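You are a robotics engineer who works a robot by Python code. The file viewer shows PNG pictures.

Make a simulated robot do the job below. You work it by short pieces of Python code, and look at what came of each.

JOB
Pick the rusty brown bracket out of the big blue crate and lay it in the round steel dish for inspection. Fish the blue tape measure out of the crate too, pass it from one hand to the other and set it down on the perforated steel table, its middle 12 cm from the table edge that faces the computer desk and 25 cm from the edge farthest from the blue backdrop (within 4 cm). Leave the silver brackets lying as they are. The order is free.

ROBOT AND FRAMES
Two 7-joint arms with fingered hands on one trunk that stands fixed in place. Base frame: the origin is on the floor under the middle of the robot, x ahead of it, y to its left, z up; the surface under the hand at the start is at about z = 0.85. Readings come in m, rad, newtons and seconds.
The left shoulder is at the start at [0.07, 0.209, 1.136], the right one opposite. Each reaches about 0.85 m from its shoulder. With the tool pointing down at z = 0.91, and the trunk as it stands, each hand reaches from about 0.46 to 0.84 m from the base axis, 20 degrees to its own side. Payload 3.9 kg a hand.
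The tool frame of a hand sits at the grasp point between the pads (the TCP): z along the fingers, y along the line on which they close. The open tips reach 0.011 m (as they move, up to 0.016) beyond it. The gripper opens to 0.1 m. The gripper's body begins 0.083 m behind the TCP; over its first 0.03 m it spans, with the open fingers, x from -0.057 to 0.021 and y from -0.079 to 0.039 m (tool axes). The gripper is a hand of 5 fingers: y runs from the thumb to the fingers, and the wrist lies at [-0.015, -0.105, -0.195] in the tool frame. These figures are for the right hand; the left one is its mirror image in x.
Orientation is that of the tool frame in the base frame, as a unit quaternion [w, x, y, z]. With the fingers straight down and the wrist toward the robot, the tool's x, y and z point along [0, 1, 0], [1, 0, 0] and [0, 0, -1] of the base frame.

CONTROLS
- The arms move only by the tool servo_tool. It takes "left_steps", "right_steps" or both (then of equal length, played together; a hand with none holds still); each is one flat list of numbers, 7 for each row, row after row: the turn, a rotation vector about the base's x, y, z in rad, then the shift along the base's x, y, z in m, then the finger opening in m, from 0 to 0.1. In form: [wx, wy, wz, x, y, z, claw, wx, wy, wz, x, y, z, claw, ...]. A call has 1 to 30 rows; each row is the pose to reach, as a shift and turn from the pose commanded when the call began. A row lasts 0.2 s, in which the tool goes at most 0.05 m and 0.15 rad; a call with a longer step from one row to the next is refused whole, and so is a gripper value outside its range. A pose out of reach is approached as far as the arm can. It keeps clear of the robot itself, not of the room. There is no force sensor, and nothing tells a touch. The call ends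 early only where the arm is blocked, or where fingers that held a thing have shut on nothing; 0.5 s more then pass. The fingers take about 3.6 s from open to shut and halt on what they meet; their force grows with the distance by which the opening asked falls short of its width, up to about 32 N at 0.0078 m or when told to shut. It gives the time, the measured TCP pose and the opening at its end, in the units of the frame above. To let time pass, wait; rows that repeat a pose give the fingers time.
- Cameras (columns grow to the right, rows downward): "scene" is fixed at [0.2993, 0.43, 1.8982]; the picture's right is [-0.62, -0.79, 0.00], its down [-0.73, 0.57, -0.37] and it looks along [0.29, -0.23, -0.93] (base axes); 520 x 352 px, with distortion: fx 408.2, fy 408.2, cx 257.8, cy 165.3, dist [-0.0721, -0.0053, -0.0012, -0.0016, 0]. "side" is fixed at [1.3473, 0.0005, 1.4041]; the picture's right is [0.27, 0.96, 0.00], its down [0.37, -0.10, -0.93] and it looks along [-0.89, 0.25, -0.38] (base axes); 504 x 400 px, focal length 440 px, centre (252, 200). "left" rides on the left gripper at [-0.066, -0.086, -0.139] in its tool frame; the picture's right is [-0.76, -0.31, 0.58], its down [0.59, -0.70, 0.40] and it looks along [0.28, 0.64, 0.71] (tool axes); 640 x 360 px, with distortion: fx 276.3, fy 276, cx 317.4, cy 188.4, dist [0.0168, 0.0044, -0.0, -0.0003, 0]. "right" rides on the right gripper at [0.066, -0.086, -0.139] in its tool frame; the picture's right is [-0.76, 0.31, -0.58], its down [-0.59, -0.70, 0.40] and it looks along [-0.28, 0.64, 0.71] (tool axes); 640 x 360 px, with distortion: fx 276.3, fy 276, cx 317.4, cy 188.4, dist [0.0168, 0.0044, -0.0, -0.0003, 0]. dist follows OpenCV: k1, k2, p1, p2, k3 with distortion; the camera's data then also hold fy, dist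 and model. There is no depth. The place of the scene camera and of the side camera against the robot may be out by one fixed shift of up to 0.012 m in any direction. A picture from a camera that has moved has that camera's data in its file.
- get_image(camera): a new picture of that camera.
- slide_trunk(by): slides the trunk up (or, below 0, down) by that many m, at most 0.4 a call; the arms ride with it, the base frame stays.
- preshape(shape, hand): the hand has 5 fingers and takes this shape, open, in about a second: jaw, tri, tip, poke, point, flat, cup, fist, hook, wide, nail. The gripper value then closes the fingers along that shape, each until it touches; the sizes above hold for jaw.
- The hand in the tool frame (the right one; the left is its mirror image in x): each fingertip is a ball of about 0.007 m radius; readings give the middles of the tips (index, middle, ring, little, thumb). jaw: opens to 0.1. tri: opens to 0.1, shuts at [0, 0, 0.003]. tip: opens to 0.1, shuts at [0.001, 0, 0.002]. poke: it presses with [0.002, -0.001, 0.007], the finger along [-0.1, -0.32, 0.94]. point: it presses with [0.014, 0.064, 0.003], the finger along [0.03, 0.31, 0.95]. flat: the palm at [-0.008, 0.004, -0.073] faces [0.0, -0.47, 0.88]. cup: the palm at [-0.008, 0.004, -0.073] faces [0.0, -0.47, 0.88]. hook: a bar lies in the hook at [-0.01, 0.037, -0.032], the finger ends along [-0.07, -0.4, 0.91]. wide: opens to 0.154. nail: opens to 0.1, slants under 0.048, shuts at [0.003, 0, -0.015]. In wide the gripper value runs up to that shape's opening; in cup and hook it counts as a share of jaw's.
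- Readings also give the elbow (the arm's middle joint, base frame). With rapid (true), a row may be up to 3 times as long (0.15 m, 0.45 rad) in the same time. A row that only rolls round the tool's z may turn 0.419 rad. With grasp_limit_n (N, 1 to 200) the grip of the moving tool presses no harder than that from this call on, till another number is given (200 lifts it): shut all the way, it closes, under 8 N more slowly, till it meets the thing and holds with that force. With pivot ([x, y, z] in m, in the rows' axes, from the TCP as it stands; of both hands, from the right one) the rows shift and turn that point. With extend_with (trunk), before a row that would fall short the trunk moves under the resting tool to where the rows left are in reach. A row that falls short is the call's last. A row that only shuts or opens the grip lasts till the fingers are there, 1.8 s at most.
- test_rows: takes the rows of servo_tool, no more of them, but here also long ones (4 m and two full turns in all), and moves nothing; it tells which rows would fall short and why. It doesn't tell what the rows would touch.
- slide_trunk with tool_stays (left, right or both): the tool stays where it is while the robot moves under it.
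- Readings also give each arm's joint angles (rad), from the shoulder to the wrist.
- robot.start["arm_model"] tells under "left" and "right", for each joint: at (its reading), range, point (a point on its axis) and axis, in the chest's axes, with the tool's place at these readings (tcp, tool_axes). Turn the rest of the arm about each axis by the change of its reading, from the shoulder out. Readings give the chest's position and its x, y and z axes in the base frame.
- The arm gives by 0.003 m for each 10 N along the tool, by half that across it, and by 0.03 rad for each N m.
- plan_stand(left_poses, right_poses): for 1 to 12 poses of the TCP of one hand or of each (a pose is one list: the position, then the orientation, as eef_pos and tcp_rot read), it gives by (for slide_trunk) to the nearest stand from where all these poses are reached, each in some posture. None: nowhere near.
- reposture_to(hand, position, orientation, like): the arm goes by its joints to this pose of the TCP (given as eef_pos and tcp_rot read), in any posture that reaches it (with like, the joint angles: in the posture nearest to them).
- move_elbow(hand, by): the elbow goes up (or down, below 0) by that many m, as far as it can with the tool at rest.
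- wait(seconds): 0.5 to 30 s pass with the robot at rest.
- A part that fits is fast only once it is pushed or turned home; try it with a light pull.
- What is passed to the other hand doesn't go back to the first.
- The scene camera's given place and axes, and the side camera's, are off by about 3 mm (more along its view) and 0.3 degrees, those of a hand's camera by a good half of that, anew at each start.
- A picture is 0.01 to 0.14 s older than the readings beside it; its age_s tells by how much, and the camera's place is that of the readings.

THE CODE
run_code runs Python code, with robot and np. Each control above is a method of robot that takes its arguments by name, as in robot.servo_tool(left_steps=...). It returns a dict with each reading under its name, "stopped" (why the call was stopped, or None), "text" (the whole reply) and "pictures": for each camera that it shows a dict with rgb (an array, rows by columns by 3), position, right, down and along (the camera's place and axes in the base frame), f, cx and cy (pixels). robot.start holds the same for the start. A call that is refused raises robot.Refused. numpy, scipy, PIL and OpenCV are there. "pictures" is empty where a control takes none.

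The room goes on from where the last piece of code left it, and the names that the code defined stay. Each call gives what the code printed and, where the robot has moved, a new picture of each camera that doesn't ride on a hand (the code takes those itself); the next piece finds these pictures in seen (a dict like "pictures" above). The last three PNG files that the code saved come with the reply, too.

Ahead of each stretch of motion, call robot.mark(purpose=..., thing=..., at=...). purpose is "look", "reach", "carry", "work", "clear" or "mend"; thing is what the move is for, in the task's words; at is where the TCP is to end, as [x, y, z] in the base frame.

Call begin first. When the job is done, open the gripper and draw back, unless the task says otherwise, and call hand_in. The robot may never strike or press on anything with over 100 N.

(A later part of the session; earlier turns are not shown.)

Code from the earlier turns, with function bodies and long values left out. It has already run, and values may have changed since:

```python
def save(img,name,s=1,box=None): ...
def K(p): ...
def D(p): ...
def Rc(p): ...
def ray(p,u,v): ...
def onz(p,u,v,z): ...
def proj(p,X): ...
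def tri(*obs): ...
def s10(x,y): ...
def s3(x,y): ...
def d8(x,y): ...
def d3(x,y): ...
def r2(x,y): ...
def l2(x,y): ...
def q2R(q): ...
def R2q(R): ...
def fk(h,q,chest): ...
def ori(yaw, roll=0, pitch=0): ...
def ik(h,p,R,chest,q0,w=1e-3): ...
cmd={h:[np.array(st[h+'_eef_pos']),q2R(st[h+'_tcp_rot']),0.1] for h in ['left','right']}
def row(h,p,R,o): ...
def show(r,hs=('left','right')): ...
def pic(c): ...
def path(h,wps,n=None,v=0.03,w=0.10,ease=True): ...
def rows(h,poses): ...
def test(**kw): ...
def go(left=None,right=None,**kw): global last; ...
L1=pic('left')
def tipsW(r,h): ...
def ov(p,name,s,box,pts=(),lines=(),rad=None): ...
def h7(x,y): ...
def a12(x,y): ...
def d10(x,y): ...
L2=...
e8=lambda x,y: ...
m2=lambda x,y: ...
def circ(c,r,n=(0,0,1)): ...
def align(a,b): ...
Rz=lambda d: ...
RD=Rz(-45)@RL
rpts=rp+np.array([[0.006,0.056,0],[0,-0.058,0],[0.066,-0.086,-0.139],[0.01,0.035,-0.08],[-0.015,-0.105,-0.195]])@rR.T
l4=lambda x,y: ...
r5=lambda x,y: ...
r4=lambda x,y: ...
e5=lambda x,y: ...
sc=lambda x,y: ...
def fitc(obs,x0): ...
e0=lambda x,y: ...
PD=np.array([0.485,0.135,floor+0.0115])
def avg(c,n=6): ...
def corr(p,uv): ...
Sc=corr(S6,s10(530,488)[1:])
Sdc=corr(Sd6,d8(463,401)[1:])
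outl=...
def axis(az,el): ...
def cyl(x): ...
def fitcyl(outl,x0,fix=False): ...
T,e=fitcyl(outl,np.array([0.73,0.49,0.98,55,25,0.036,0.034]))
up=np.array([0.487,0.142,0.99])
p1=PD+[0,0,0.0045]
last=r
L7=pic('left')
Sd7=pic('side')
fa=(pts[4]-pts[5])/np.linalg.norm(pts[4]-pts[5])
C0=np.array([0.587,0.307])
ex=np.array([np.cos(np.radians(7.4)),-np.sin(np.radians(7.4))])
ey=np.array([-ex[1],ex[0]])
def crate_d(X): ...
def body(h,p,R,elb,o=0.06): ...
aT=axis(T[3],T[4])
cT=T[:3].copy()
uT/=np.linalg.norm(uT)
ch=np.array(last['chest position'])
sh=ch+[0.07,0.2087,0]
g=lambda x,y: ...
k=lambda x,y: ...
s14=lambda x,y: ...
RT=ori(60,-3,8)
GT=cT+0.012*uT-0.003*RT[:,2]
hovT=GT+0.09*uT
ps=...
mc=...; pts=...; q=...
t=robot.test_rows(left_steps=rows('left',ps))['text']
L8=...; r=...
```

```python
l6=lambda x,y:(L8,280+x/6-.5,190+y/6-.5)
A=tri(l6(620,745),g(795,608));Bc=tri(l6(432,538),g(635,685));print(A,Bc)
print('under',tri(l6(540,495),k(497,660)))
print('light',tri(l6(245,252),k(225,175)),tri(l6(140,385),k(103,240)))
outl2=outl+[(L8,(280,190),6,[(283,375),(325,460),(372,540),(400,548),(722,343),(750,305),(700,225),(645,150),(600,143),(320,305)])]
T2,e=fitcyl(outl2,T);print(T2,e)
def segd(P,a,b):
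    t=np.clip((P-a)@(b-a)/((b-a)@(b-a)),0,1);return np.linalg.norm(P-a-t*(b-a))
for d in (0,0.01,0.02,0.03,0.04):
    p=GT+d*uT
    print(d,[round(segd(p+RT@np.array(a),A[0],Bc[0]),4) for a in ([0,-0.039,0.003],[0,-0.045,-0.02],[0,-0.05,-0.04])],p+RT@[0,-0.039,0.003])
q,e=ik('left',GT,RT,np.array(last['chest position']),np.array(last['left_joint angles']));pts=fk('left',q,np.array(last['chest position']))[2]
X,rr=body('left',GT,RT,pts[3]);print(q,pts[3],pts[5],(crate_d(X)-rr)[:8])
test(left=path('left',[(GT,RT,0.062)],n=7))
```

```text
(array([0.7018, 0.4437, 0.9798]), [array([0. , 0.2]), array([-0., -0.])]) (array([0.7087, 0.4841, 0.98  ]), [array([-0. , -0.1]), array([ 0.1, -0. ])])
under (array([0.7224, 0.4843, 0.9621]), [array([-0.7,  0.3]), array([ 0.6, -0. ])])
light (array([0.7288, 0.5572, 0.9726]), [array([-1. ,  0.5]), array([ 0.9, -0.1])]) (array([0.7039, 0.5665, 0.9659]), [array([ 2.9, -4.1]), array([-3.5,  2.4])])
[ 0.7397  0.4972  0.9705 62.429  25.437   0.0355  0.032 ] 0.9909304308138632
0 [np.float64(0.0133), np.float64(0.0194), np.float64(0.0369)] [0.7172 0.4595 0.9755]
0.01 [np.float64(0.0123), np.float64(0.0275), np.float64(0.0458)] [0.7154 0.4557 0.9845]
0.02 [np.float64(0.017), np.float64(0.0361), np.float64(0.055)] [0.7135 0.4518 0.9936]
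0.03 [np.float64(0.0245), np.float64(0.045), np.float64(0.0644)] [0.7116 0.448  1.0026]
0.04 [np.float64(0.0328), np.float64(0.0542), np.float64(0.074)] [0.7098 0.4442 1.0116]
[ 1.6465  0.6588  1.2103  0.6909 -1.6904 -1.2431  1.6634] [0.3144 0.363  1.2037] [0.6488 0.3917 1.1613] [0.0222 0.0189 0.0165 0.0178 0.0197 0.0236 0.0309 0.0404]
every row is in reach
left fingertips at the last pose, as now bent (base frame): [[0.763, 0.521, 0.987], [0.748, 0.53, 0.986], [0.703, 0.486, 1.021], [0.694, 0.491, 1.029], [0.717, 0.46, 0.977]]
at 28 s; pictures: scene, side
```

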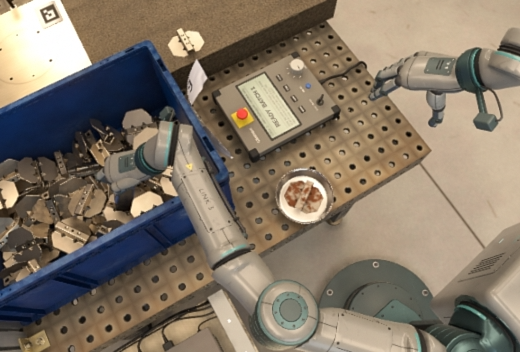

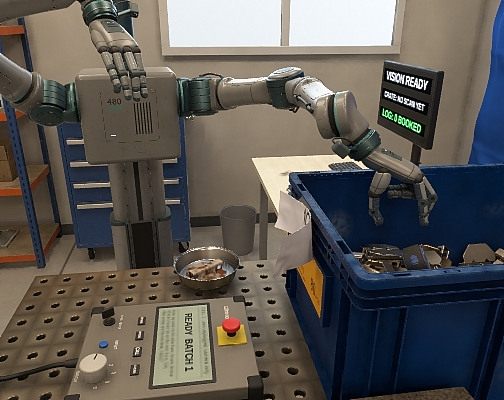

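```python
T=T2;aT=axis(T[3],T[4]);cT=T[:3].copy();eT=np.cross(aT,[0,0,1]);eT/=np.linalg.norm(eT);uT=np.cross(eT,aT)
GT=cT+0.0125*uT+0.002*eT-0.003*RT[:,2];print(GT,eT)
ps=path('left',[(GT,RT,0.062)],n=8)
t=robot.test_rows(left_steps=rows('left',ps))['text'];print(t)
if t.startswith('every row'):
    robot.mark(purpose='reach',thing='blue tape measure',at=[float(v) for v in GT])
    r=go(left=ps)
    L9=pic('left');Sd9=pic('side')
    ov(Sd9,'b.png',6,(280,110,470,290),tipsW(last,'left'),rad=0.007)
    ov(L9,'l.png',2,(0,0,640,360),list(tipsW(last,'left')),lines=cyl(T))
```

```text
[0.7386 0.4913 0.9848] [ 0.8864 -0.4628  0.    ]
every row is in reach
left fingertips at the last pose, as now bent (base frame): [[0.766, 0.52, 0.988], [0.75, 0.529, 0.987], [0.706, 0.485, 1.022], [0.697, 0.49, 1.03], [0.72, 0.458, 0.978]]
t 30.5 stopped None chest [-0.0006, -0.0002, 1.1958]
left [0.7376, 0.4923, 0.987] [0.041, 0.259, 0.963, 0.061] open 0.0621 elbow [0.3176, 0.3611, 1.2058] q [1.644, 0.646, 1.215, 0.67, -1.684, -1.25, 1.655]
  tips [[-0.0091, 0.0385, 0.004], [0.01, 0.038, 0.0049], [0.0236, -0.0169, -0.0414], [0.0331, -0.0152, -0.0481], [0.0006, -0.0388, 0.0028]]
  err [-0.001   0.001   0.0022] [0.0019 0.0041 0.0021]
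at 30 s; pictures: scene, side, b.png, l.png
```

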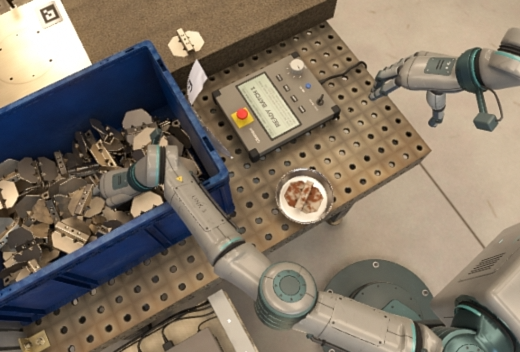

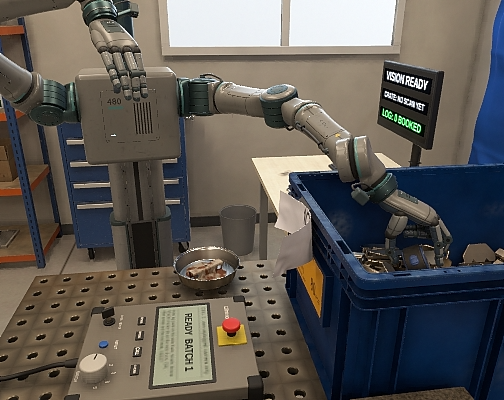

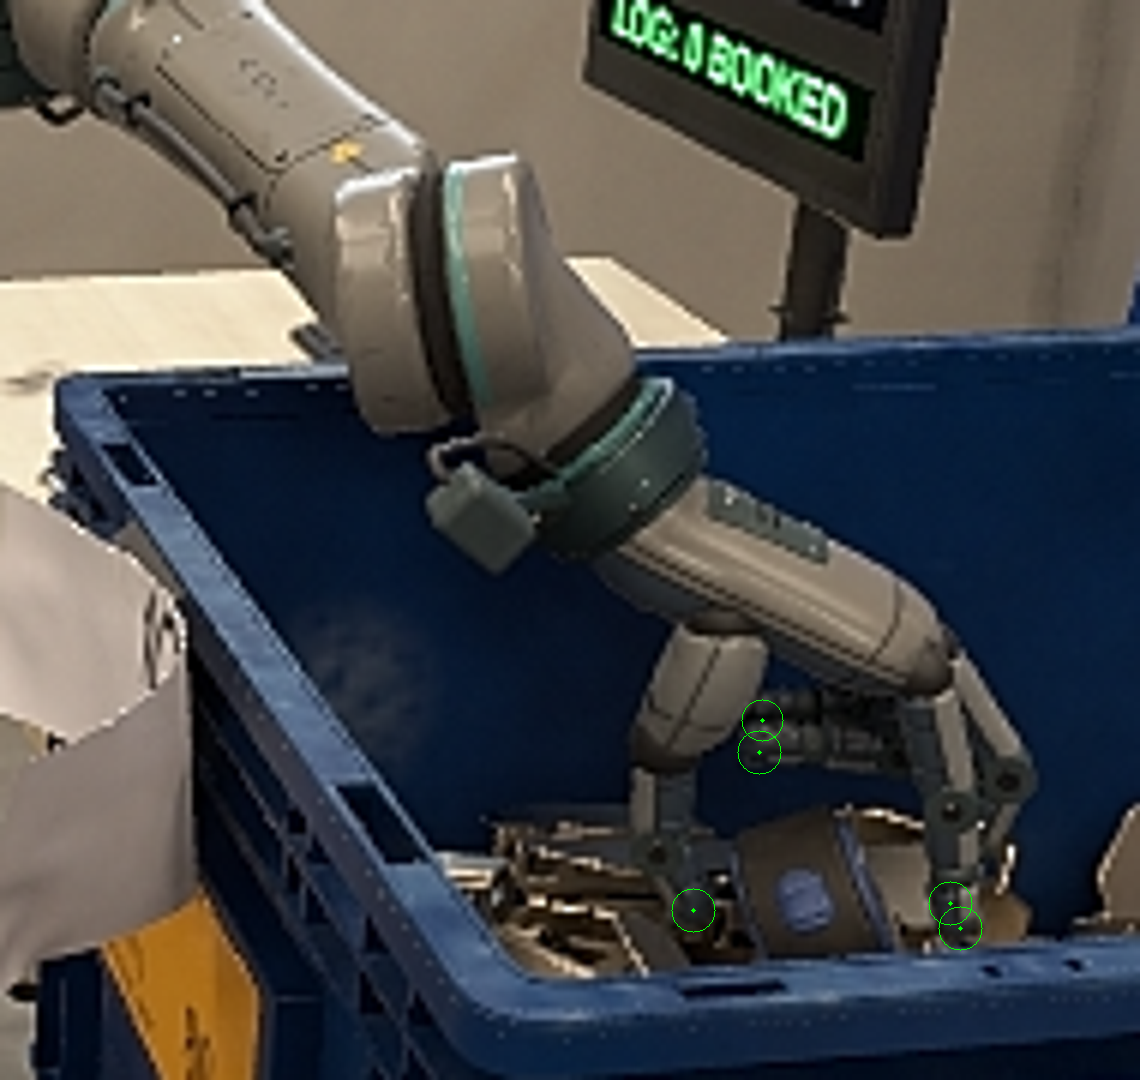

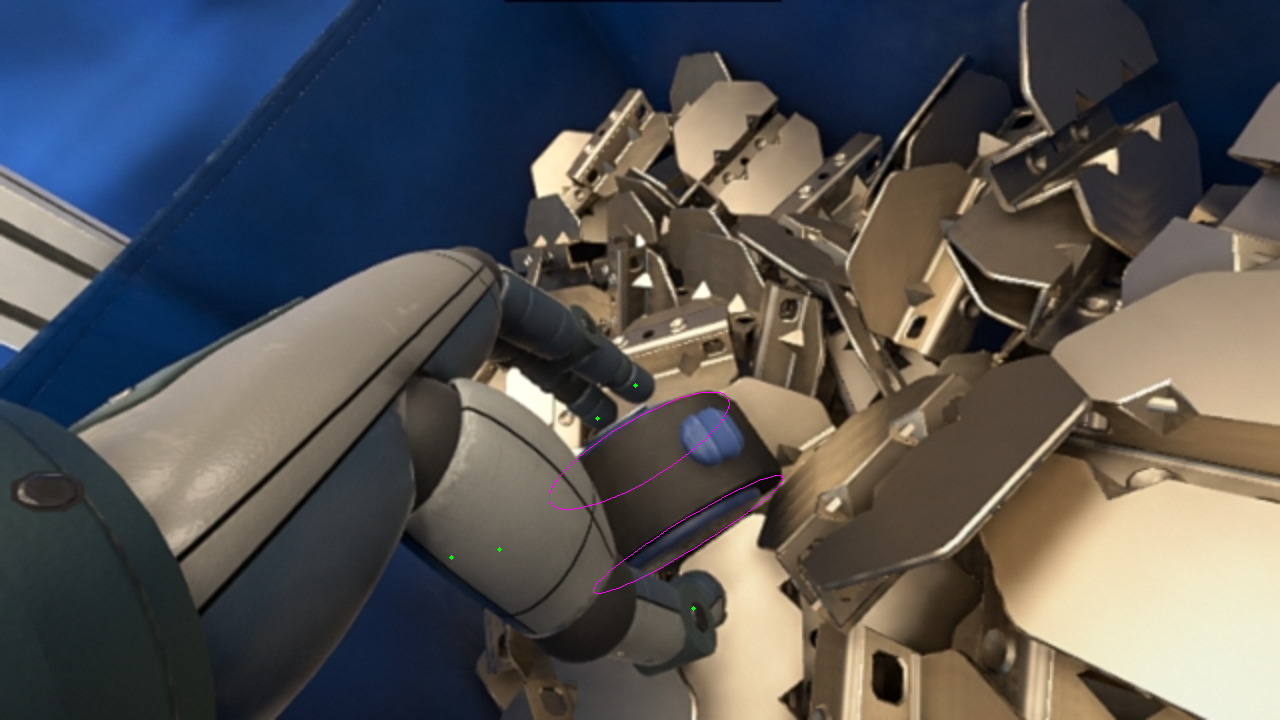

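```python
GT2=GT-0.003*uT-0.001*aT
r=go(left=[(GT2,RT,0.056),(GT2,RT,0.0)],grasp_limit_n=22)
L10=pic('left');Sd10=pic('side')
ov(Sd10,'b.png',8,(340,170,470,290),tipsW(last,'left'))
ov(L10,'l.png',2,(0,0,640,360),list(tipsW(last,'left')),lines=cyl(T))
```

```text
t 32.9 stopped None chest [-0.0005, -0.0002, 1.1958]
left [0.7386, 0.4928, 0.9838] [0.042, 0.259, 0.963, 0.062] open 0.0236 elbow [0.3184, 0.3562, 1.2053] q [1.639, 0.641, 1.211, 0.66, -1.686, -1.239, 1.653]
  tips [[-0.0089, 0.019, 0.0041], [0.0094, 0.0184, 0.0039], [0.0232, -0.0176, -0.0468], [0.0324, -0.0181, -0.0553], [-0.0017, -0.0247, 0.0031]]
  err [-0.0002  0.0012  0.0022] [0.0033 0.0016 0.0021]
at 33 s; pictures: scene, side, b.png, l.png
```

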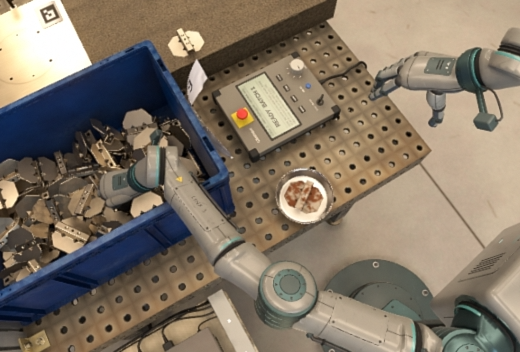

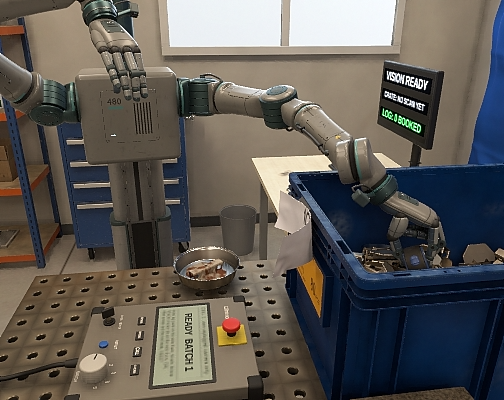

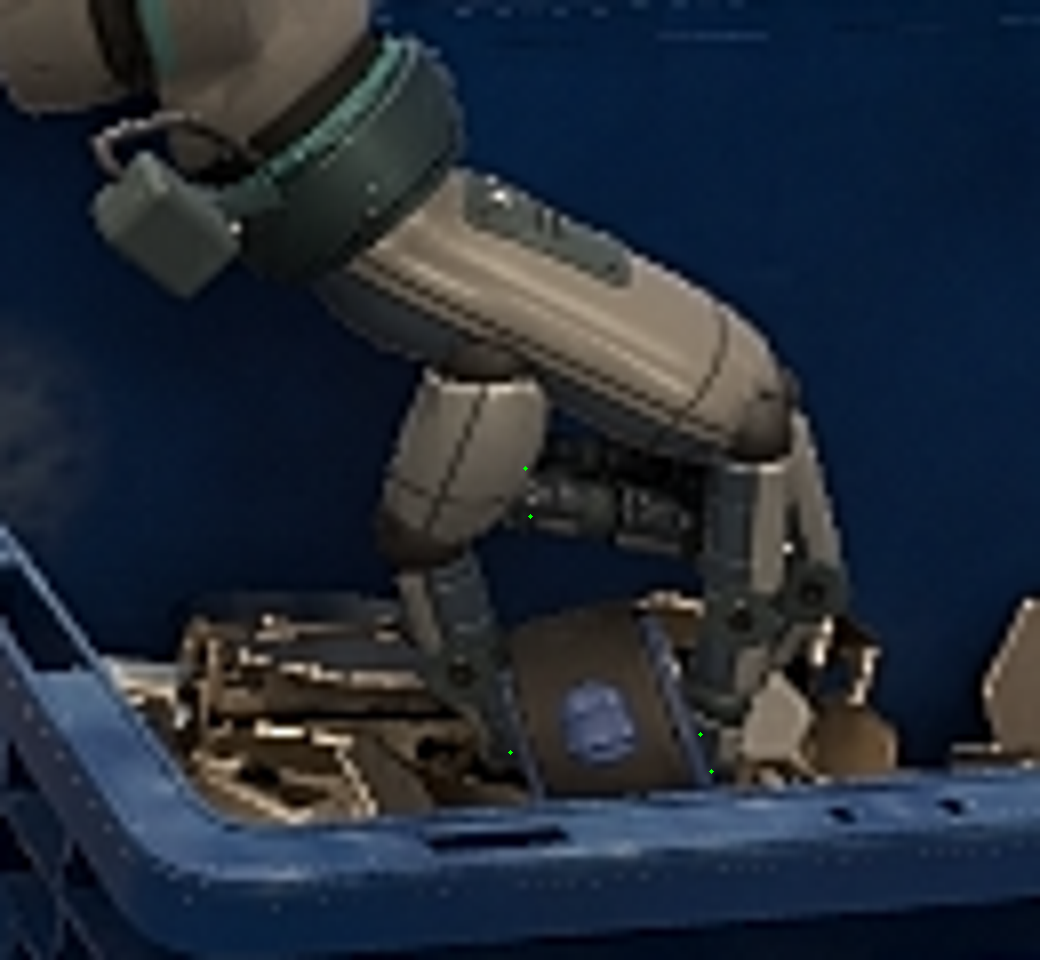

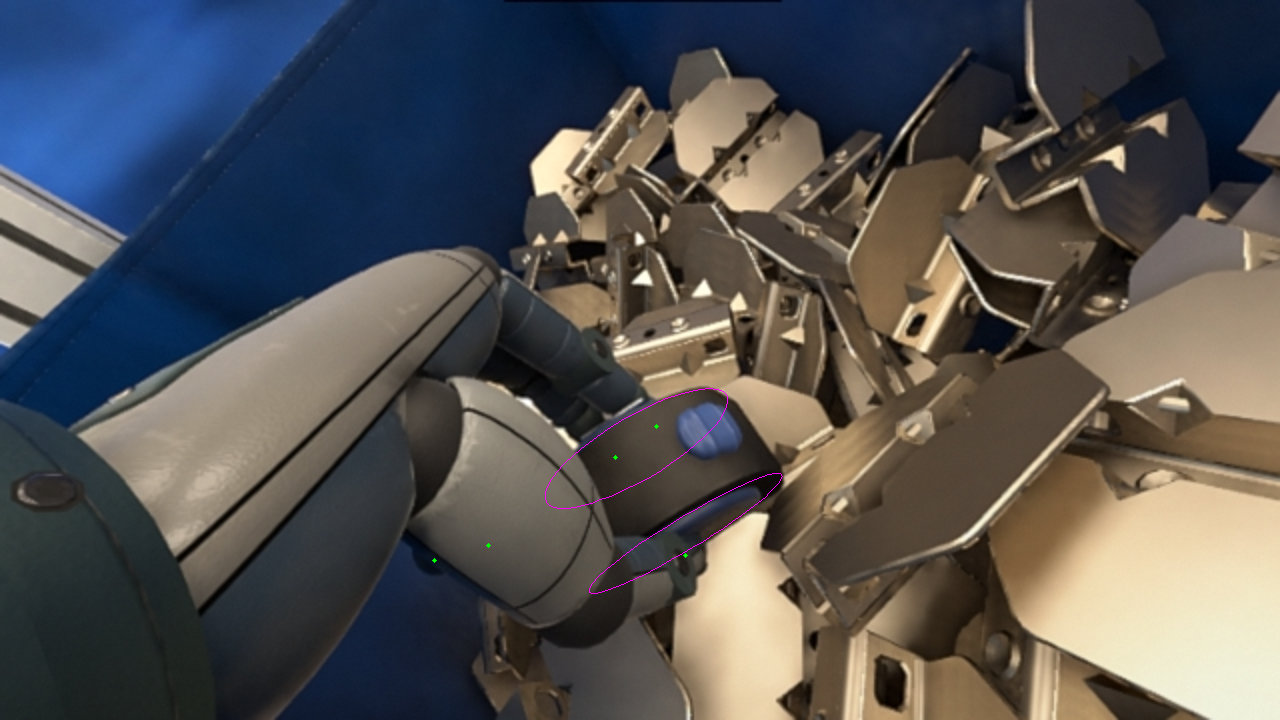

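```python
robot.mark(purpose='carry',thing='blue tape measure',at=[0.52,0.03,1.15])
ps=path('left',[(GT2+0.03*uT,RT,0.0),(GT2+0.05*uT+[-0.008,-0.018,0.075],RT,0.0)],n=9)
t=robot.test_rows(left_steps=rows('left',ps))['text'];print(t)
if t.startswith('every row'):
    r=go(left=ps)
    L11=pic('left');Sd11=pic('side');R11=pic('right')
    ov(Sd11,'b.png',8,(330,140,470,290),tipsW(last,'left'))
    ov(L11,'l.png',2,(0,0,640,360),list(tipsW(last,'left')))
```

```text
every row is in reach
left fingertips at the last pose, as now bent (base frame): [[0.738, 0.467, 1.102], [0.723, 0.475, 1.101], [0.687, 0.447, 1.146], [0.678, 0.45, 1.154], [0.71, 0.433, 1.097]]
t 35.1 stopped None chest [-0.0003, -0.0001, 1.1961]
left [0.7204, 0.4526, 1.1045] [0.041, 0.259, 0.963, 0.06] open 0.0229 elbow [0.2978, 0.3784, 1.2537] q [1.854, 0.721, 1.292, 0.904, -1.613, -1.581, 1.761]
  tips [[-0.0095, 0.0182, 0.0033], [0.0078, 0.0179, 0.0038], [0.0226, -0.019, -0.0552], [0.0322, -0.0175, -0.0631], [-0.0017, -0.0254, 0.0029]]
  err [-0.0005 -0.002   0.0027] [-0.0001  0.0046  0.002 ]
at 35 s; pictures: scene, side, b.png, l.png
```

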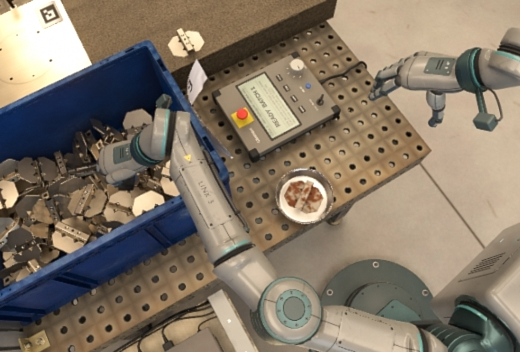

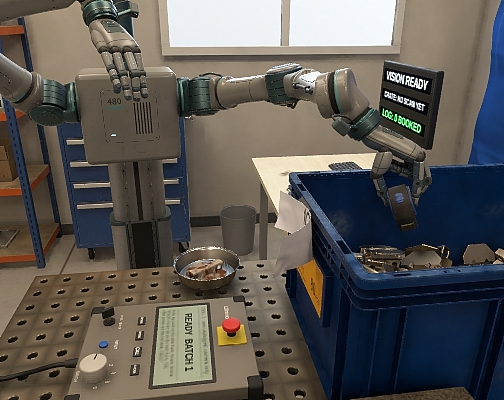

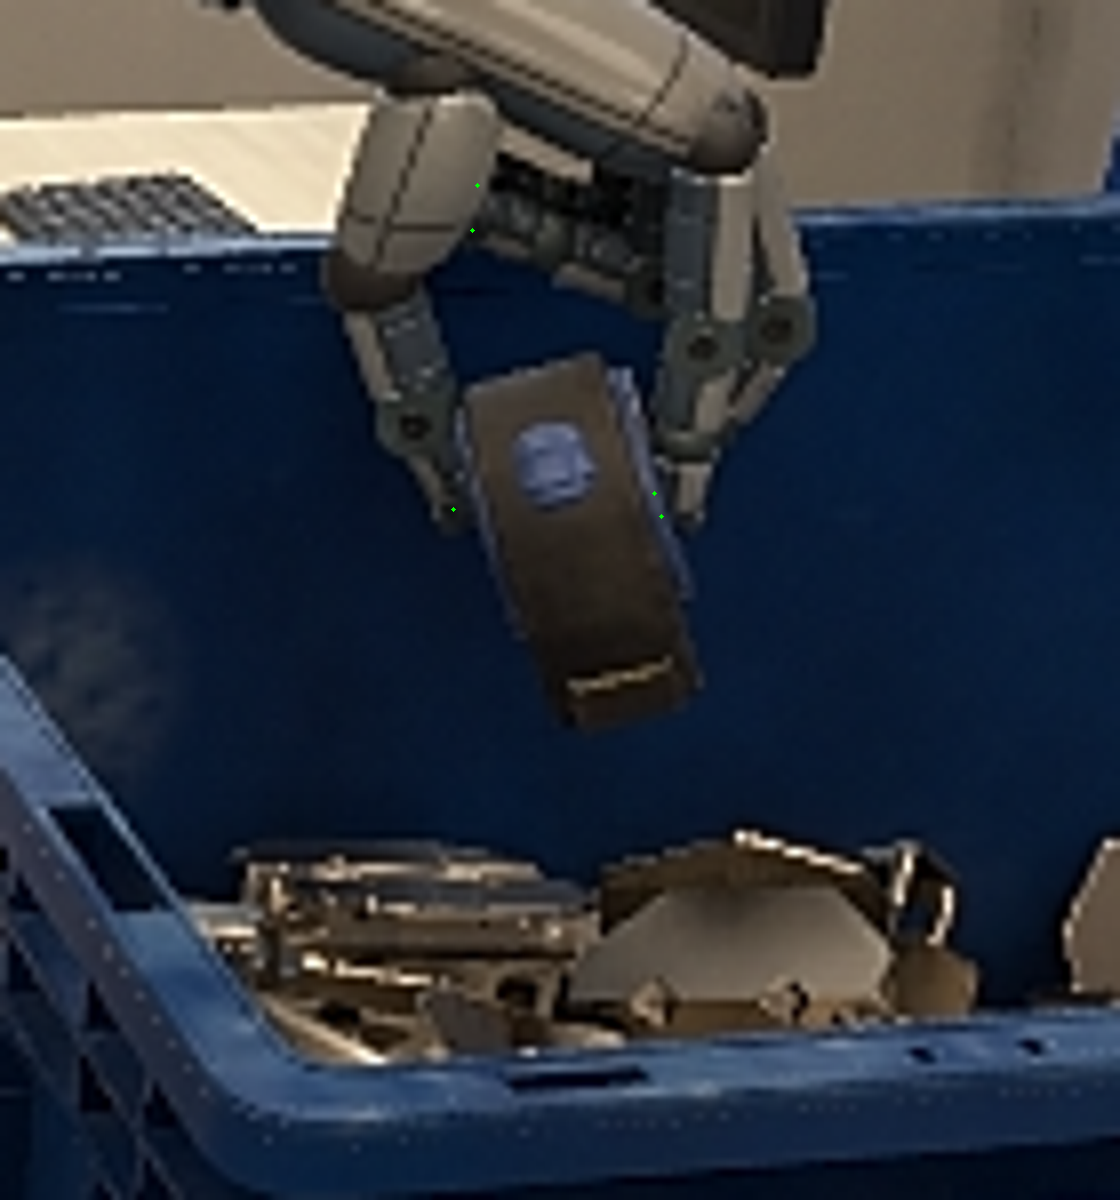

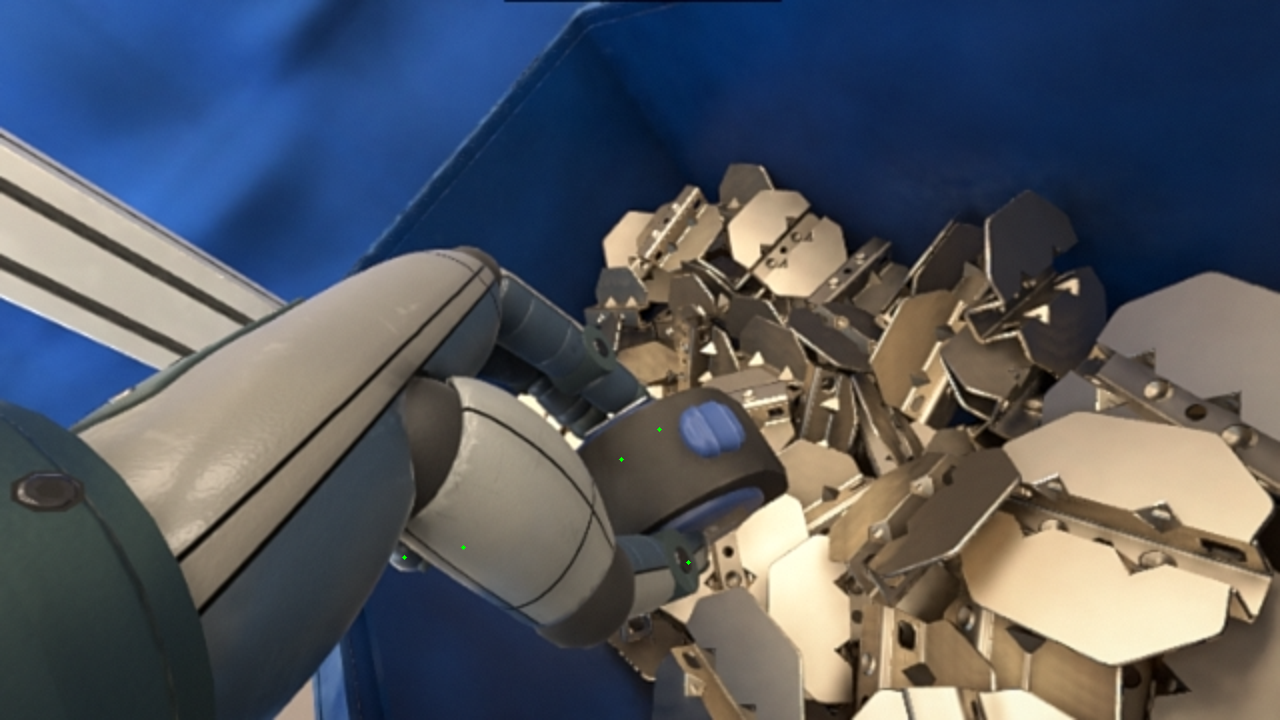

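```python
pL=np.array(last['left_eef_pos']);RLm=q2R(last['left_tcp_rot'])
Sd11c=dict(Sd11,cx=Sdc['cx']+2.0,cy=Sdc['cy']+0.7)
T3=T.copy();T3[:3]+=pL-np.array([0.7386,0.4928,0.9838])+0.002*eT;T3[4]=24
ov(Sd11c,'b.png',12,(370,165,445,240),tipsW(last,'left'),lines=cyl(T3),rad=0.007)
ov(L11,'l.png',5,(260,160,420,330),lines=cyl(T3))
cL=RLm.T@(T3[:3]-pL);aL=RLm.T@axis(T3[3],T3[4]);print(cL,aL)
def hand_over(C,hd,pit,roll=0):
    Rl=ori(hd,roll,pit);pl=C-Rl@cL;a=Rl@aL;u=-Rl[:,2];u=u-a*(u@a);u/=np.linalg.norm(u)
    Rr=np.c_[u,np.cross(-a,u),-a];return pl,Rl,C+0.003*a,Rr
ch=np.array(last['chest position'])
def follow(h,ps,q):
    for p,R,o in ps:q,e=ik(h,p,R,ch,q)
    return q,e
for C in ([0.52,0.04,1.14],[0.50,0.08,1.18]):
  for hd,pit in ((-45,30),(-60,30),(-60,20),(-75,30),(-75,40)):
    pl,Rl,pr,Rr=hand_over(np.array(C),hd,pit)
    ql,el=follow('left',path('left',[(pl,Rl,0)],n=6),np.array(last['left_joint angles']))
    qr,er=follow('right',path('right',[(pr,Rr,0.1)],n=4),np.array(last['right_joint angles']))
    print(C,hd,pit,ql.round(2),round(el,4),fk('left',ql,ch)[2][3].round(2),qr.round(2),round(er,4),fk('right',qr,ch)[2][3].round(2))
for yw in (0,15,30,45):
    qr,er=follow('right',path('right',[([0.518,-0.018,0.872],ori(yw),0.1)],n=5),np.array(last['right_joint angles']));print(yw,qr,er)
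```

```text
[-0.      0.0026  0.0138] [ 0.0239  0.9599 -0.2795]
[0.52, 0.04, 1.14] -45 30 [ 1.92  1.19  1.43  2.24 -1.68 -0.61  0.68] 0.0 [0.2  0.47 1.24] [ 1.42  0.69  1.99  1.66  1.57  1.26 -3.  ] 0.0292 [ 0.31 -0.37  1.17]
[0.52, 0.04, 1.14] -60 30 [ 1.73  1.18  1.61  2.07 -1.02 -0.64 -0.1 ] 0.0 [0.21 0.46 1.22] [ 1.7   0.8   1.62  1.74  1.82  0.96 -2.85] 0.0 [ 0.29 -0.39  1.23]
[0.52, 0.04, 1.14] -60 20 [ 1.78  1.07  1.63  2.   -1.01 -0.89  0.09] 0.0 [0.23 0.45 1.23] [ 1.58  0.82  1.7   1.72  1.97  0.9  -2.92] 0.0 [ 0.29 -0.4   1.2 ]
[0.52, 0.04, 1.14] -75 30 [ 1.57  1.08  1.77  1.87 -0.57 -0.91 -0.52] 0.0 [0.23 0.45 1.2 ] [ 1.8   0.87  1.53  1.93  1.51  0.81 -2.29] 0.0 [ 0.27 -0.41  1.24]
[0.52, 0.04, 1.14] -75 40 [ 1.4   1.14  1.86  1.9  -0.41 -0.78 -0.8 ] 0.0 [0.21 0.46 1.18] [ 1.9   0.8   1.49  1.91  1.4   0.97 -2.29] 0.0 [ 0.28 -0.39  1.27]
[0.5, 0.08, 1.18] -45 30 [ 1.98  1.34  1.51  2.27 -1.36 -0.72  0.47] 0.0 [0.16 0.48 1.23] [ 1.48  0.57  2.01  1.6   1.57  1.33 -3.  ] 0.0131 [ 0.33 -0.34  1.19]
[0.5, 0.08, 1.18] -60 30 [ 1.84  1.3   1.62  2.1  -0.81 -0.77 -0.16] 0.0 [0.17 0.48 1.23] [ 1.77  0.71  1.66  1.75  1.76  0.98 -2.69] 0.0 [ 0.3  -0.37  1.25]
[0.5, 0.08, 1.18] -60 20 [ 1.87  1.19  1.66  2.02 -0.84 -1.02  0.05] 0.0 [0.2  0.46 1.24] [ 1.66  0.75  1.72  1.75  1.89  0.89 -2.73] 0.0 [ 0.3  -0.38  1.22]
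[0.5, 0.08, 1.18] -75 30 [ 1.71  1.2   1.73  1.9  -0.42 -1.02 -0.51] 0.0 [0.2  0.47 1.22] [ 1.87  0.77  1.58  1.92  1.45  0.89 -2.15] 0.0 [ 0.29 -0.39  1.26]
[0.5, 0.08, 1.18] -75 40 [ 1.63  1.28  1.72  1.94 -0.24 -0.88 -0.8 ] 0.0 [0.18 0.48 1.21] [ 1.97  0.69  1.54  1.88  1.38  1.04 -2.2 ] 0.0 [ 0.29 -0.37  1.29]
0 [ 1.7433  0.485   1.0199  1.93    0.462   1.2817 -1.7357] 1.6471940034430995e-06
15 [ 1.7012  0.5912  1.0579  1.9483  0.4895  1.0836 -1.9605] 1.7933468726356565e-06
30 [ 1.6642  0.6696  1.0959  1.9299  0.6272  0.8755 -2.2531] 1.585798075331066e-06
45 [ 1.6471  0.7077  1.1161  1.8766  0.9105  0.6937 -2.6609] 1.4950312698024745e-06
at 35 s; pictures: b.png, l.png
```

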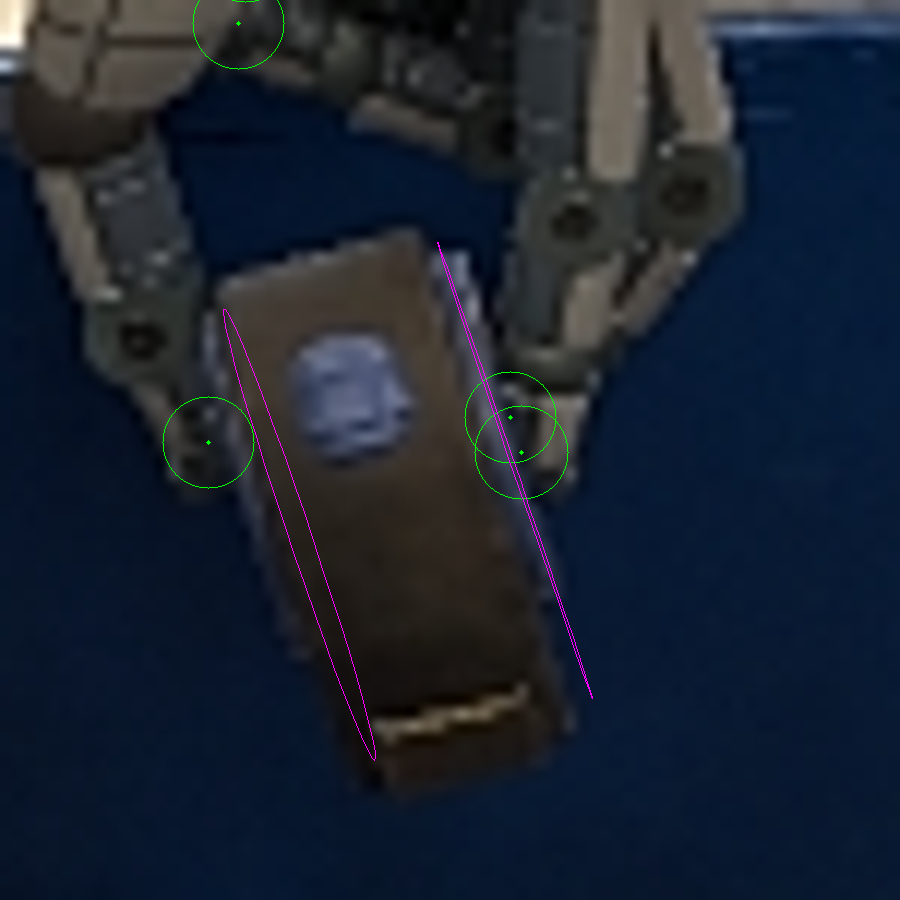

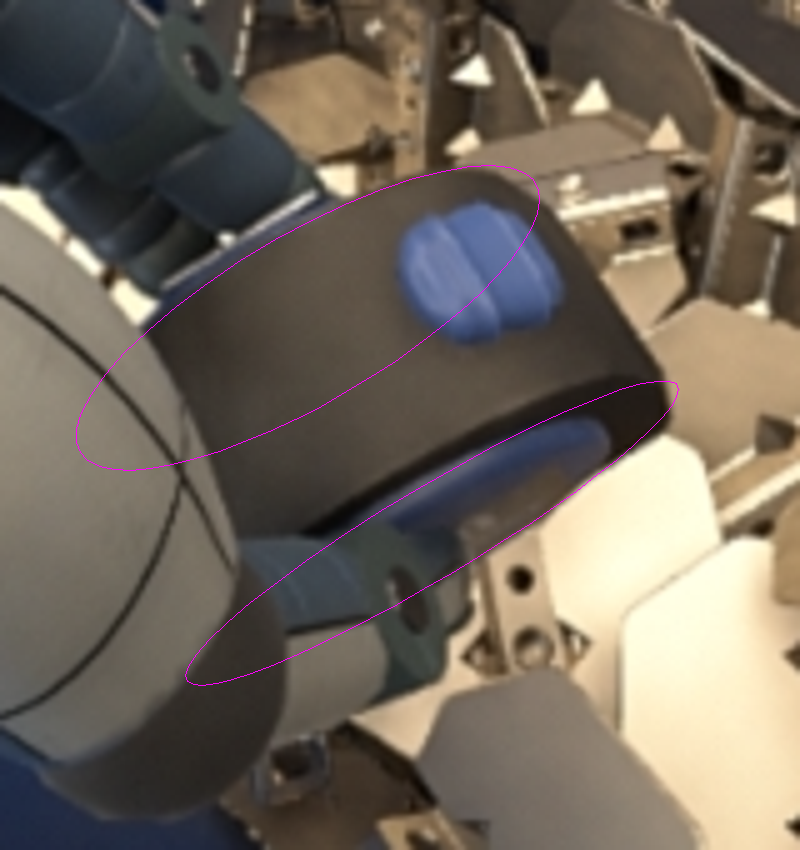

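```python
CH=np.array([0.52,0.05,1.16])
pl,Rl,pr,Rr=hand_over(CH,-68,32)
pre=pr-0.085*Rr[:,2]
psl=path('left',[([0.685,0.405,1.21],ori(45,-2,10),0),([0.59,0.24,1.225],ori(-18,0,22),0),(pl,Rl,0)],n=24)
psr=path('right',[(pre,Rr,0.1)],n=24)
ql=np.array(last['left_joint angles']);qr=np.array(last['right_joint angles'])
for (p,R,o),(p2,R2,o2) in zip(psl,psr):
    ql,e=ik('left',p,R,ch,ql);qr,e2=ik('right',p2,R2,ch,qr)
    X,rr=body('left',p,R,fk('left',ql,ch)[2][3],0.035);X=np.vstack([X,p+R@cL]);rr=np.r_[rr,0.053]
    Y,r2_=body('right',p2,R2,fk('right',qr,ch)[2][3],0.1)
    print(p,ql.round(2),qr.round(2),round(e+e2,4),'crate',round((crate_d(X)-rr).min(),3),'hands',round((np.linalg.norm(X[:,None]-Y[None],axis=2)-rr[:,None]-r2_[None]).min(),3))
test(left=psl,right=psr)
```

```text
[0.7167 0.4492 1.1178] [ 1.88  0.75  1.3   0.95 -1.61 -1.6   1.75] [ 2.42  0.67  1.48  1.91  1.39  1.59 -2.72] 0.0 crate 0.06 hands 0.301
[0.7114 0.4423 1.1391] [ 1.92  0.77  1.31  1.   -1.59 -1.63  1.73] [ 2.41  0.68  1.48  1.91  1.4   1.58 -2.71] 0.0 crate 0.056 hands 0.299
[0.705  0.4337 1.1638] [ 1.96  0.79  1.33  1.05 -1.57 -1.67  1.71] [ 2.4   0.69  1.49  1.9   1.4   1.56 -2.71] 0.0 crate 0.055 hands 0.294
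[0.6976 0.4235 1.1882] [ 2.01  0.81  1.35  1.1  -1.55 -1.7   1.67] [ 2.38  0.7   1.49  1.9   1.41  1.55 -2.71] 0.0 crate 0.059 hands 0.29
[0.6894 0.4116 1.2061] [ 2.04  0.84  1.36  1.17 -1.53 -1.72  1.64] [ 2.36  0.71  1.49  1.89  1.42  1.52 -2.7 ] 0.0 crate 0.064 hands 0.283
[0.6804 0.3981 1.2115] [ 2.06  0.88  1.38  1.26 -1.53 -1.71  1.61] [ 2.33  0.72  1.5   1.88  1.43  1.5  -2.7 ] 0.0 crate 0.062 hands 0.263
[0.6708 0.3832 1.2144] [ 2.07  0.94  1.39  1.36 -1.53 -1.68  1.56] [ 2.31  0.74  1.5   1.88  1.44  1.48 -2.69] 0.0 crate 0.059 hands 0.243
[0.6607 0.3672 1.2171] [ 2.08  1.    1.41  1.47 -1.54 -1.64  1.49] [ 2.28  0.75  1.51  1.87  1.46  1.45 -2.69] 0.0 crate 0.056 hands 0.224
[0.6501 0.35   1.2194] [ 2.08  1.06  1.43  1.57 -1.55 -1.58  1.41] [ 2.26  0.76  1.52  1.86  1.47  1.43 -2.69] 0.0 crate 0.049 hands 0.209
[0.6391 0.3317 1.2213] [ 2.08  1.11  1.46  1.66 -1.54 -1.5   1.3 ] [ 2.23  0.77  1.52  1.85  1.49  1.4  -2.69] 0.0 crate 0.042 hands 0.199
[0.628  0.3124 1.2229] [ 2.07  1.17  1.48  1.74 -1.53 -1.41  1.18] [ 2.2   0.78  1.53  1.83  1.51  1.37 -2.69] 0.0 crate 0.038 hands 0.194
[0.6169 0.2923 1.224 ] [ 2.06  1.22  1.51  1.8  -1.5  -1.32  1.05] [ 2.17  0.79  1.54  1.82  1.53  1.34 -2.69] 0.0 crate 0.039 hands 0.196
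[0.6058 0.2714 1.2246] [ 2.05  1.25  1.53  1.85 -1.46 -1.23  0.91] [ 2.14  0.8   1.55  1.81  1.55  1.31 -2.69] 0.0 crate 0.04 hands 0.197
[0.5948 0.2498 1.225 ] [ 2.03  1.28  1.55  1.89 -1.4  -1.15  0.77] [ 2.11  0.81  1.56  1.79  1.58  1.29 -2.7 ] 0.0 crate 0.046 hands 0.171
[0.5842 0.2278 1.2245] [ 2.01  1.3   1.57  1.92 -1.33 -1.08  0.63] [ 2.08  0.81  1.56  1.78  1.6   1.26 -2.7 ] 0.0 crate 0.057 hands 0.146
[0.5739 0.2053 1.2215] [ 1.99  1.31  1.58  1.94 -1.25 -1.01  0.49] [ 2.05  0.82  1.57  1.76  1.62  1.24 -2.71] 0.0 crate 0.07 hands 0.121
[0.5641 0.1826 1.2164] [ 1.95  1.31  1.59  1.96 -1.17 -0.95  0.35] [ 2.03  0.82  1.58  1.75  1.65  1.21 -2.72] 0.0 crate 0.085 hands 0.097
[0.5548 0.1602 1.2097] [ 1.92  1.3   1.61  1.98 -1.08 -0.89  0.21] [ 2.    0.83  1.59  1.73  1.67  1.19 -2.72] 0.0 crate 0.101 hands 0.076
[0.5462 0.1387 1.2023] [ 1.87  1.29  1.62  1.98 -0.99 -0.84  0.08] [ 1.98  0.83  1.6   1.72  1.69  1.17 -2.73] 0.0 crate 0.118 hands 0.058
[0.5384 0.1184 1.1946] [ 1.82  1.27  1.64  1.99 -0.91 -0.81 -0.06] [ 1.95  0.83  1.61  1.7   1.71  1.16 -2.74] 0.0 crate 0.136 hands 0.046
[0.5314 0.0998 1.1873] [ 1.78  1.24  1.66  1.98 -0.83 -0.79 -0.18] [ 1.93  0.83  1.61  1.69  1.73  1.14 -2.75] 0.0 crate 0.153 hands 0.038
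[0.5253 0.0834 1.1805] [ 1.73  1.22  1.67  1.98 -0.76 -0.78 -0.28] [ 1.92  0.83  1.62  1.68  1.75  1.13 -2.76] 0.0 crate 0.155 hands 0.036
[0.5203 0.0697 1.1748] [ 1.69  1.19  1.69  1.97 -0.7  -0.77 -0.36] [ 1.9   0.83  1.63  1.67  1.76  1.12 -2.77] 0.0 crate 0.153 hands 0.037
[0.5165 0.0589 1.1703] [ 1.66  1.17  1.71  1.96 -0.66 -0.78 -0.42] [ 1.89  0.83  1.63  1.66  1.78  1.12 -2.77] 0.0 crate 0.153 hands 0.04
every row is in reach
left fingertips at the last pose, as now bent (base frame): [[0.514, 0.039, 1.178], [0.53, 0.046, 1.178], [0.521, 0.11, 1.208], [0.528, 0.115, 1.216], [0.507, 0.077, 1.156]]
right fingertips at the last pose, as now bent (base frame): [[0.593, 0.022, 1.231], [0.599, 0.014, 1.216], [0.605, 0.0, 1.208], [0.611, -0.025, 1.214], [0.49, -0.024, 1.226]]
at 35 s; pictures: scene, side
```

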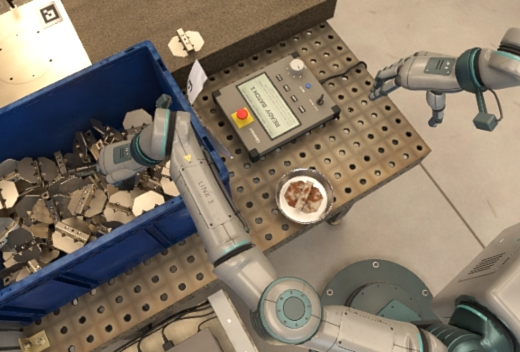

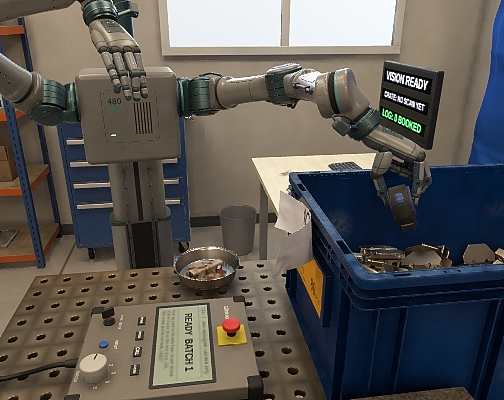

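```python
robot.mark(purpose='carry',thing='blue tape measure',at=[float(v) for v in pl])
robot.preshape(shape='tri',hand='right')
r=go(left=psl,right=psr)
L12=pic('left');Sd12=avg('side',3);R12=pic('right');S12=avg('scene',3)
def tapeW(r):
    R=q2R(r['left_tcp_rot']);c=np.array(r['left_eef_pos'])+R@cL;a=R@aL
    return np.r_[c,np.degrees(np.arctan2(a[1],a[0])),np.degrees(np.arcsin(a[2])),T[5:]]
T4=tapeW(last);print(T4)
tw=[pr+Rr@np.array(a) for a in ([0,-0.044,0.003],[0.009,0.042,0.003],[-0.009,0.042,0.003])]
u=proj(Sd12,T4[:3])[0].astype(int);ov(Sd12,'b.png',9,(u[0]-60,u[1]-60,u[0]+60,u[1]+40),tw,lines=cyl(T4))
u=proj(S12,T4[:3])[0].astype(int);ov(S12,'a.png',9,(u[0]-60,u[1]-60,u[0]+60,u[1]+60),tw,lines=cyl(T4))
ov(R12,'r.png',2,(0,0,640,360),tw,lines=cyl(T4))
```

```text
t 41.3 stopped None chest [0.0007, 0.0, 1.1969]
left [0.518, 0.0594, 1.1722] [0.271, 0.944, 0.184, 0.051] open 0.0226 elbow [0.2066, 0.4611, 1.2165] q [1.691, 1.166, 1.676, 1.958, -0.641, -0.77, -0.436]
  tips [[-0.0092, 0.0175, 0.0043], [0.0096, 0.0178, 0.0039], [0.0226, -0.019, -0.0552], [0.0322, -0.0175, -0.0631], [-0.0017, -0.0246, 0.003]]
  err [0.0015 0.0005 0.0019] [-0.0012  0.0032  0.    ]
right [0.543, -0.0024, 1.2274] [-0.3, 0.517, 0.779, 0.189] open 0.0998 elbow [0.2713, -0.4033, 1.2667] q [1.897, 0.831, 1.627, 1.662, 1.775, 1.119, -2.77]
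  tips [[0.0095, 0.0553, 0.0001], [-0.0093, 0.0568, 0.0033], [-0.0236, -0.0157, -0.0407], [-0.0343, -0.0157, -0.0481], [0.0004, -0.0581, 0.0026]]
  err [-0.0009  0.0011  0.0018] [-0.005   0.0006 -0.0001]
[  0.5215   0.0505   1.1619 -65.7217  48.2057   0.0355   0.032 ]
at 41 s; pictures: scene, side, b.png, a.png, r.png
```

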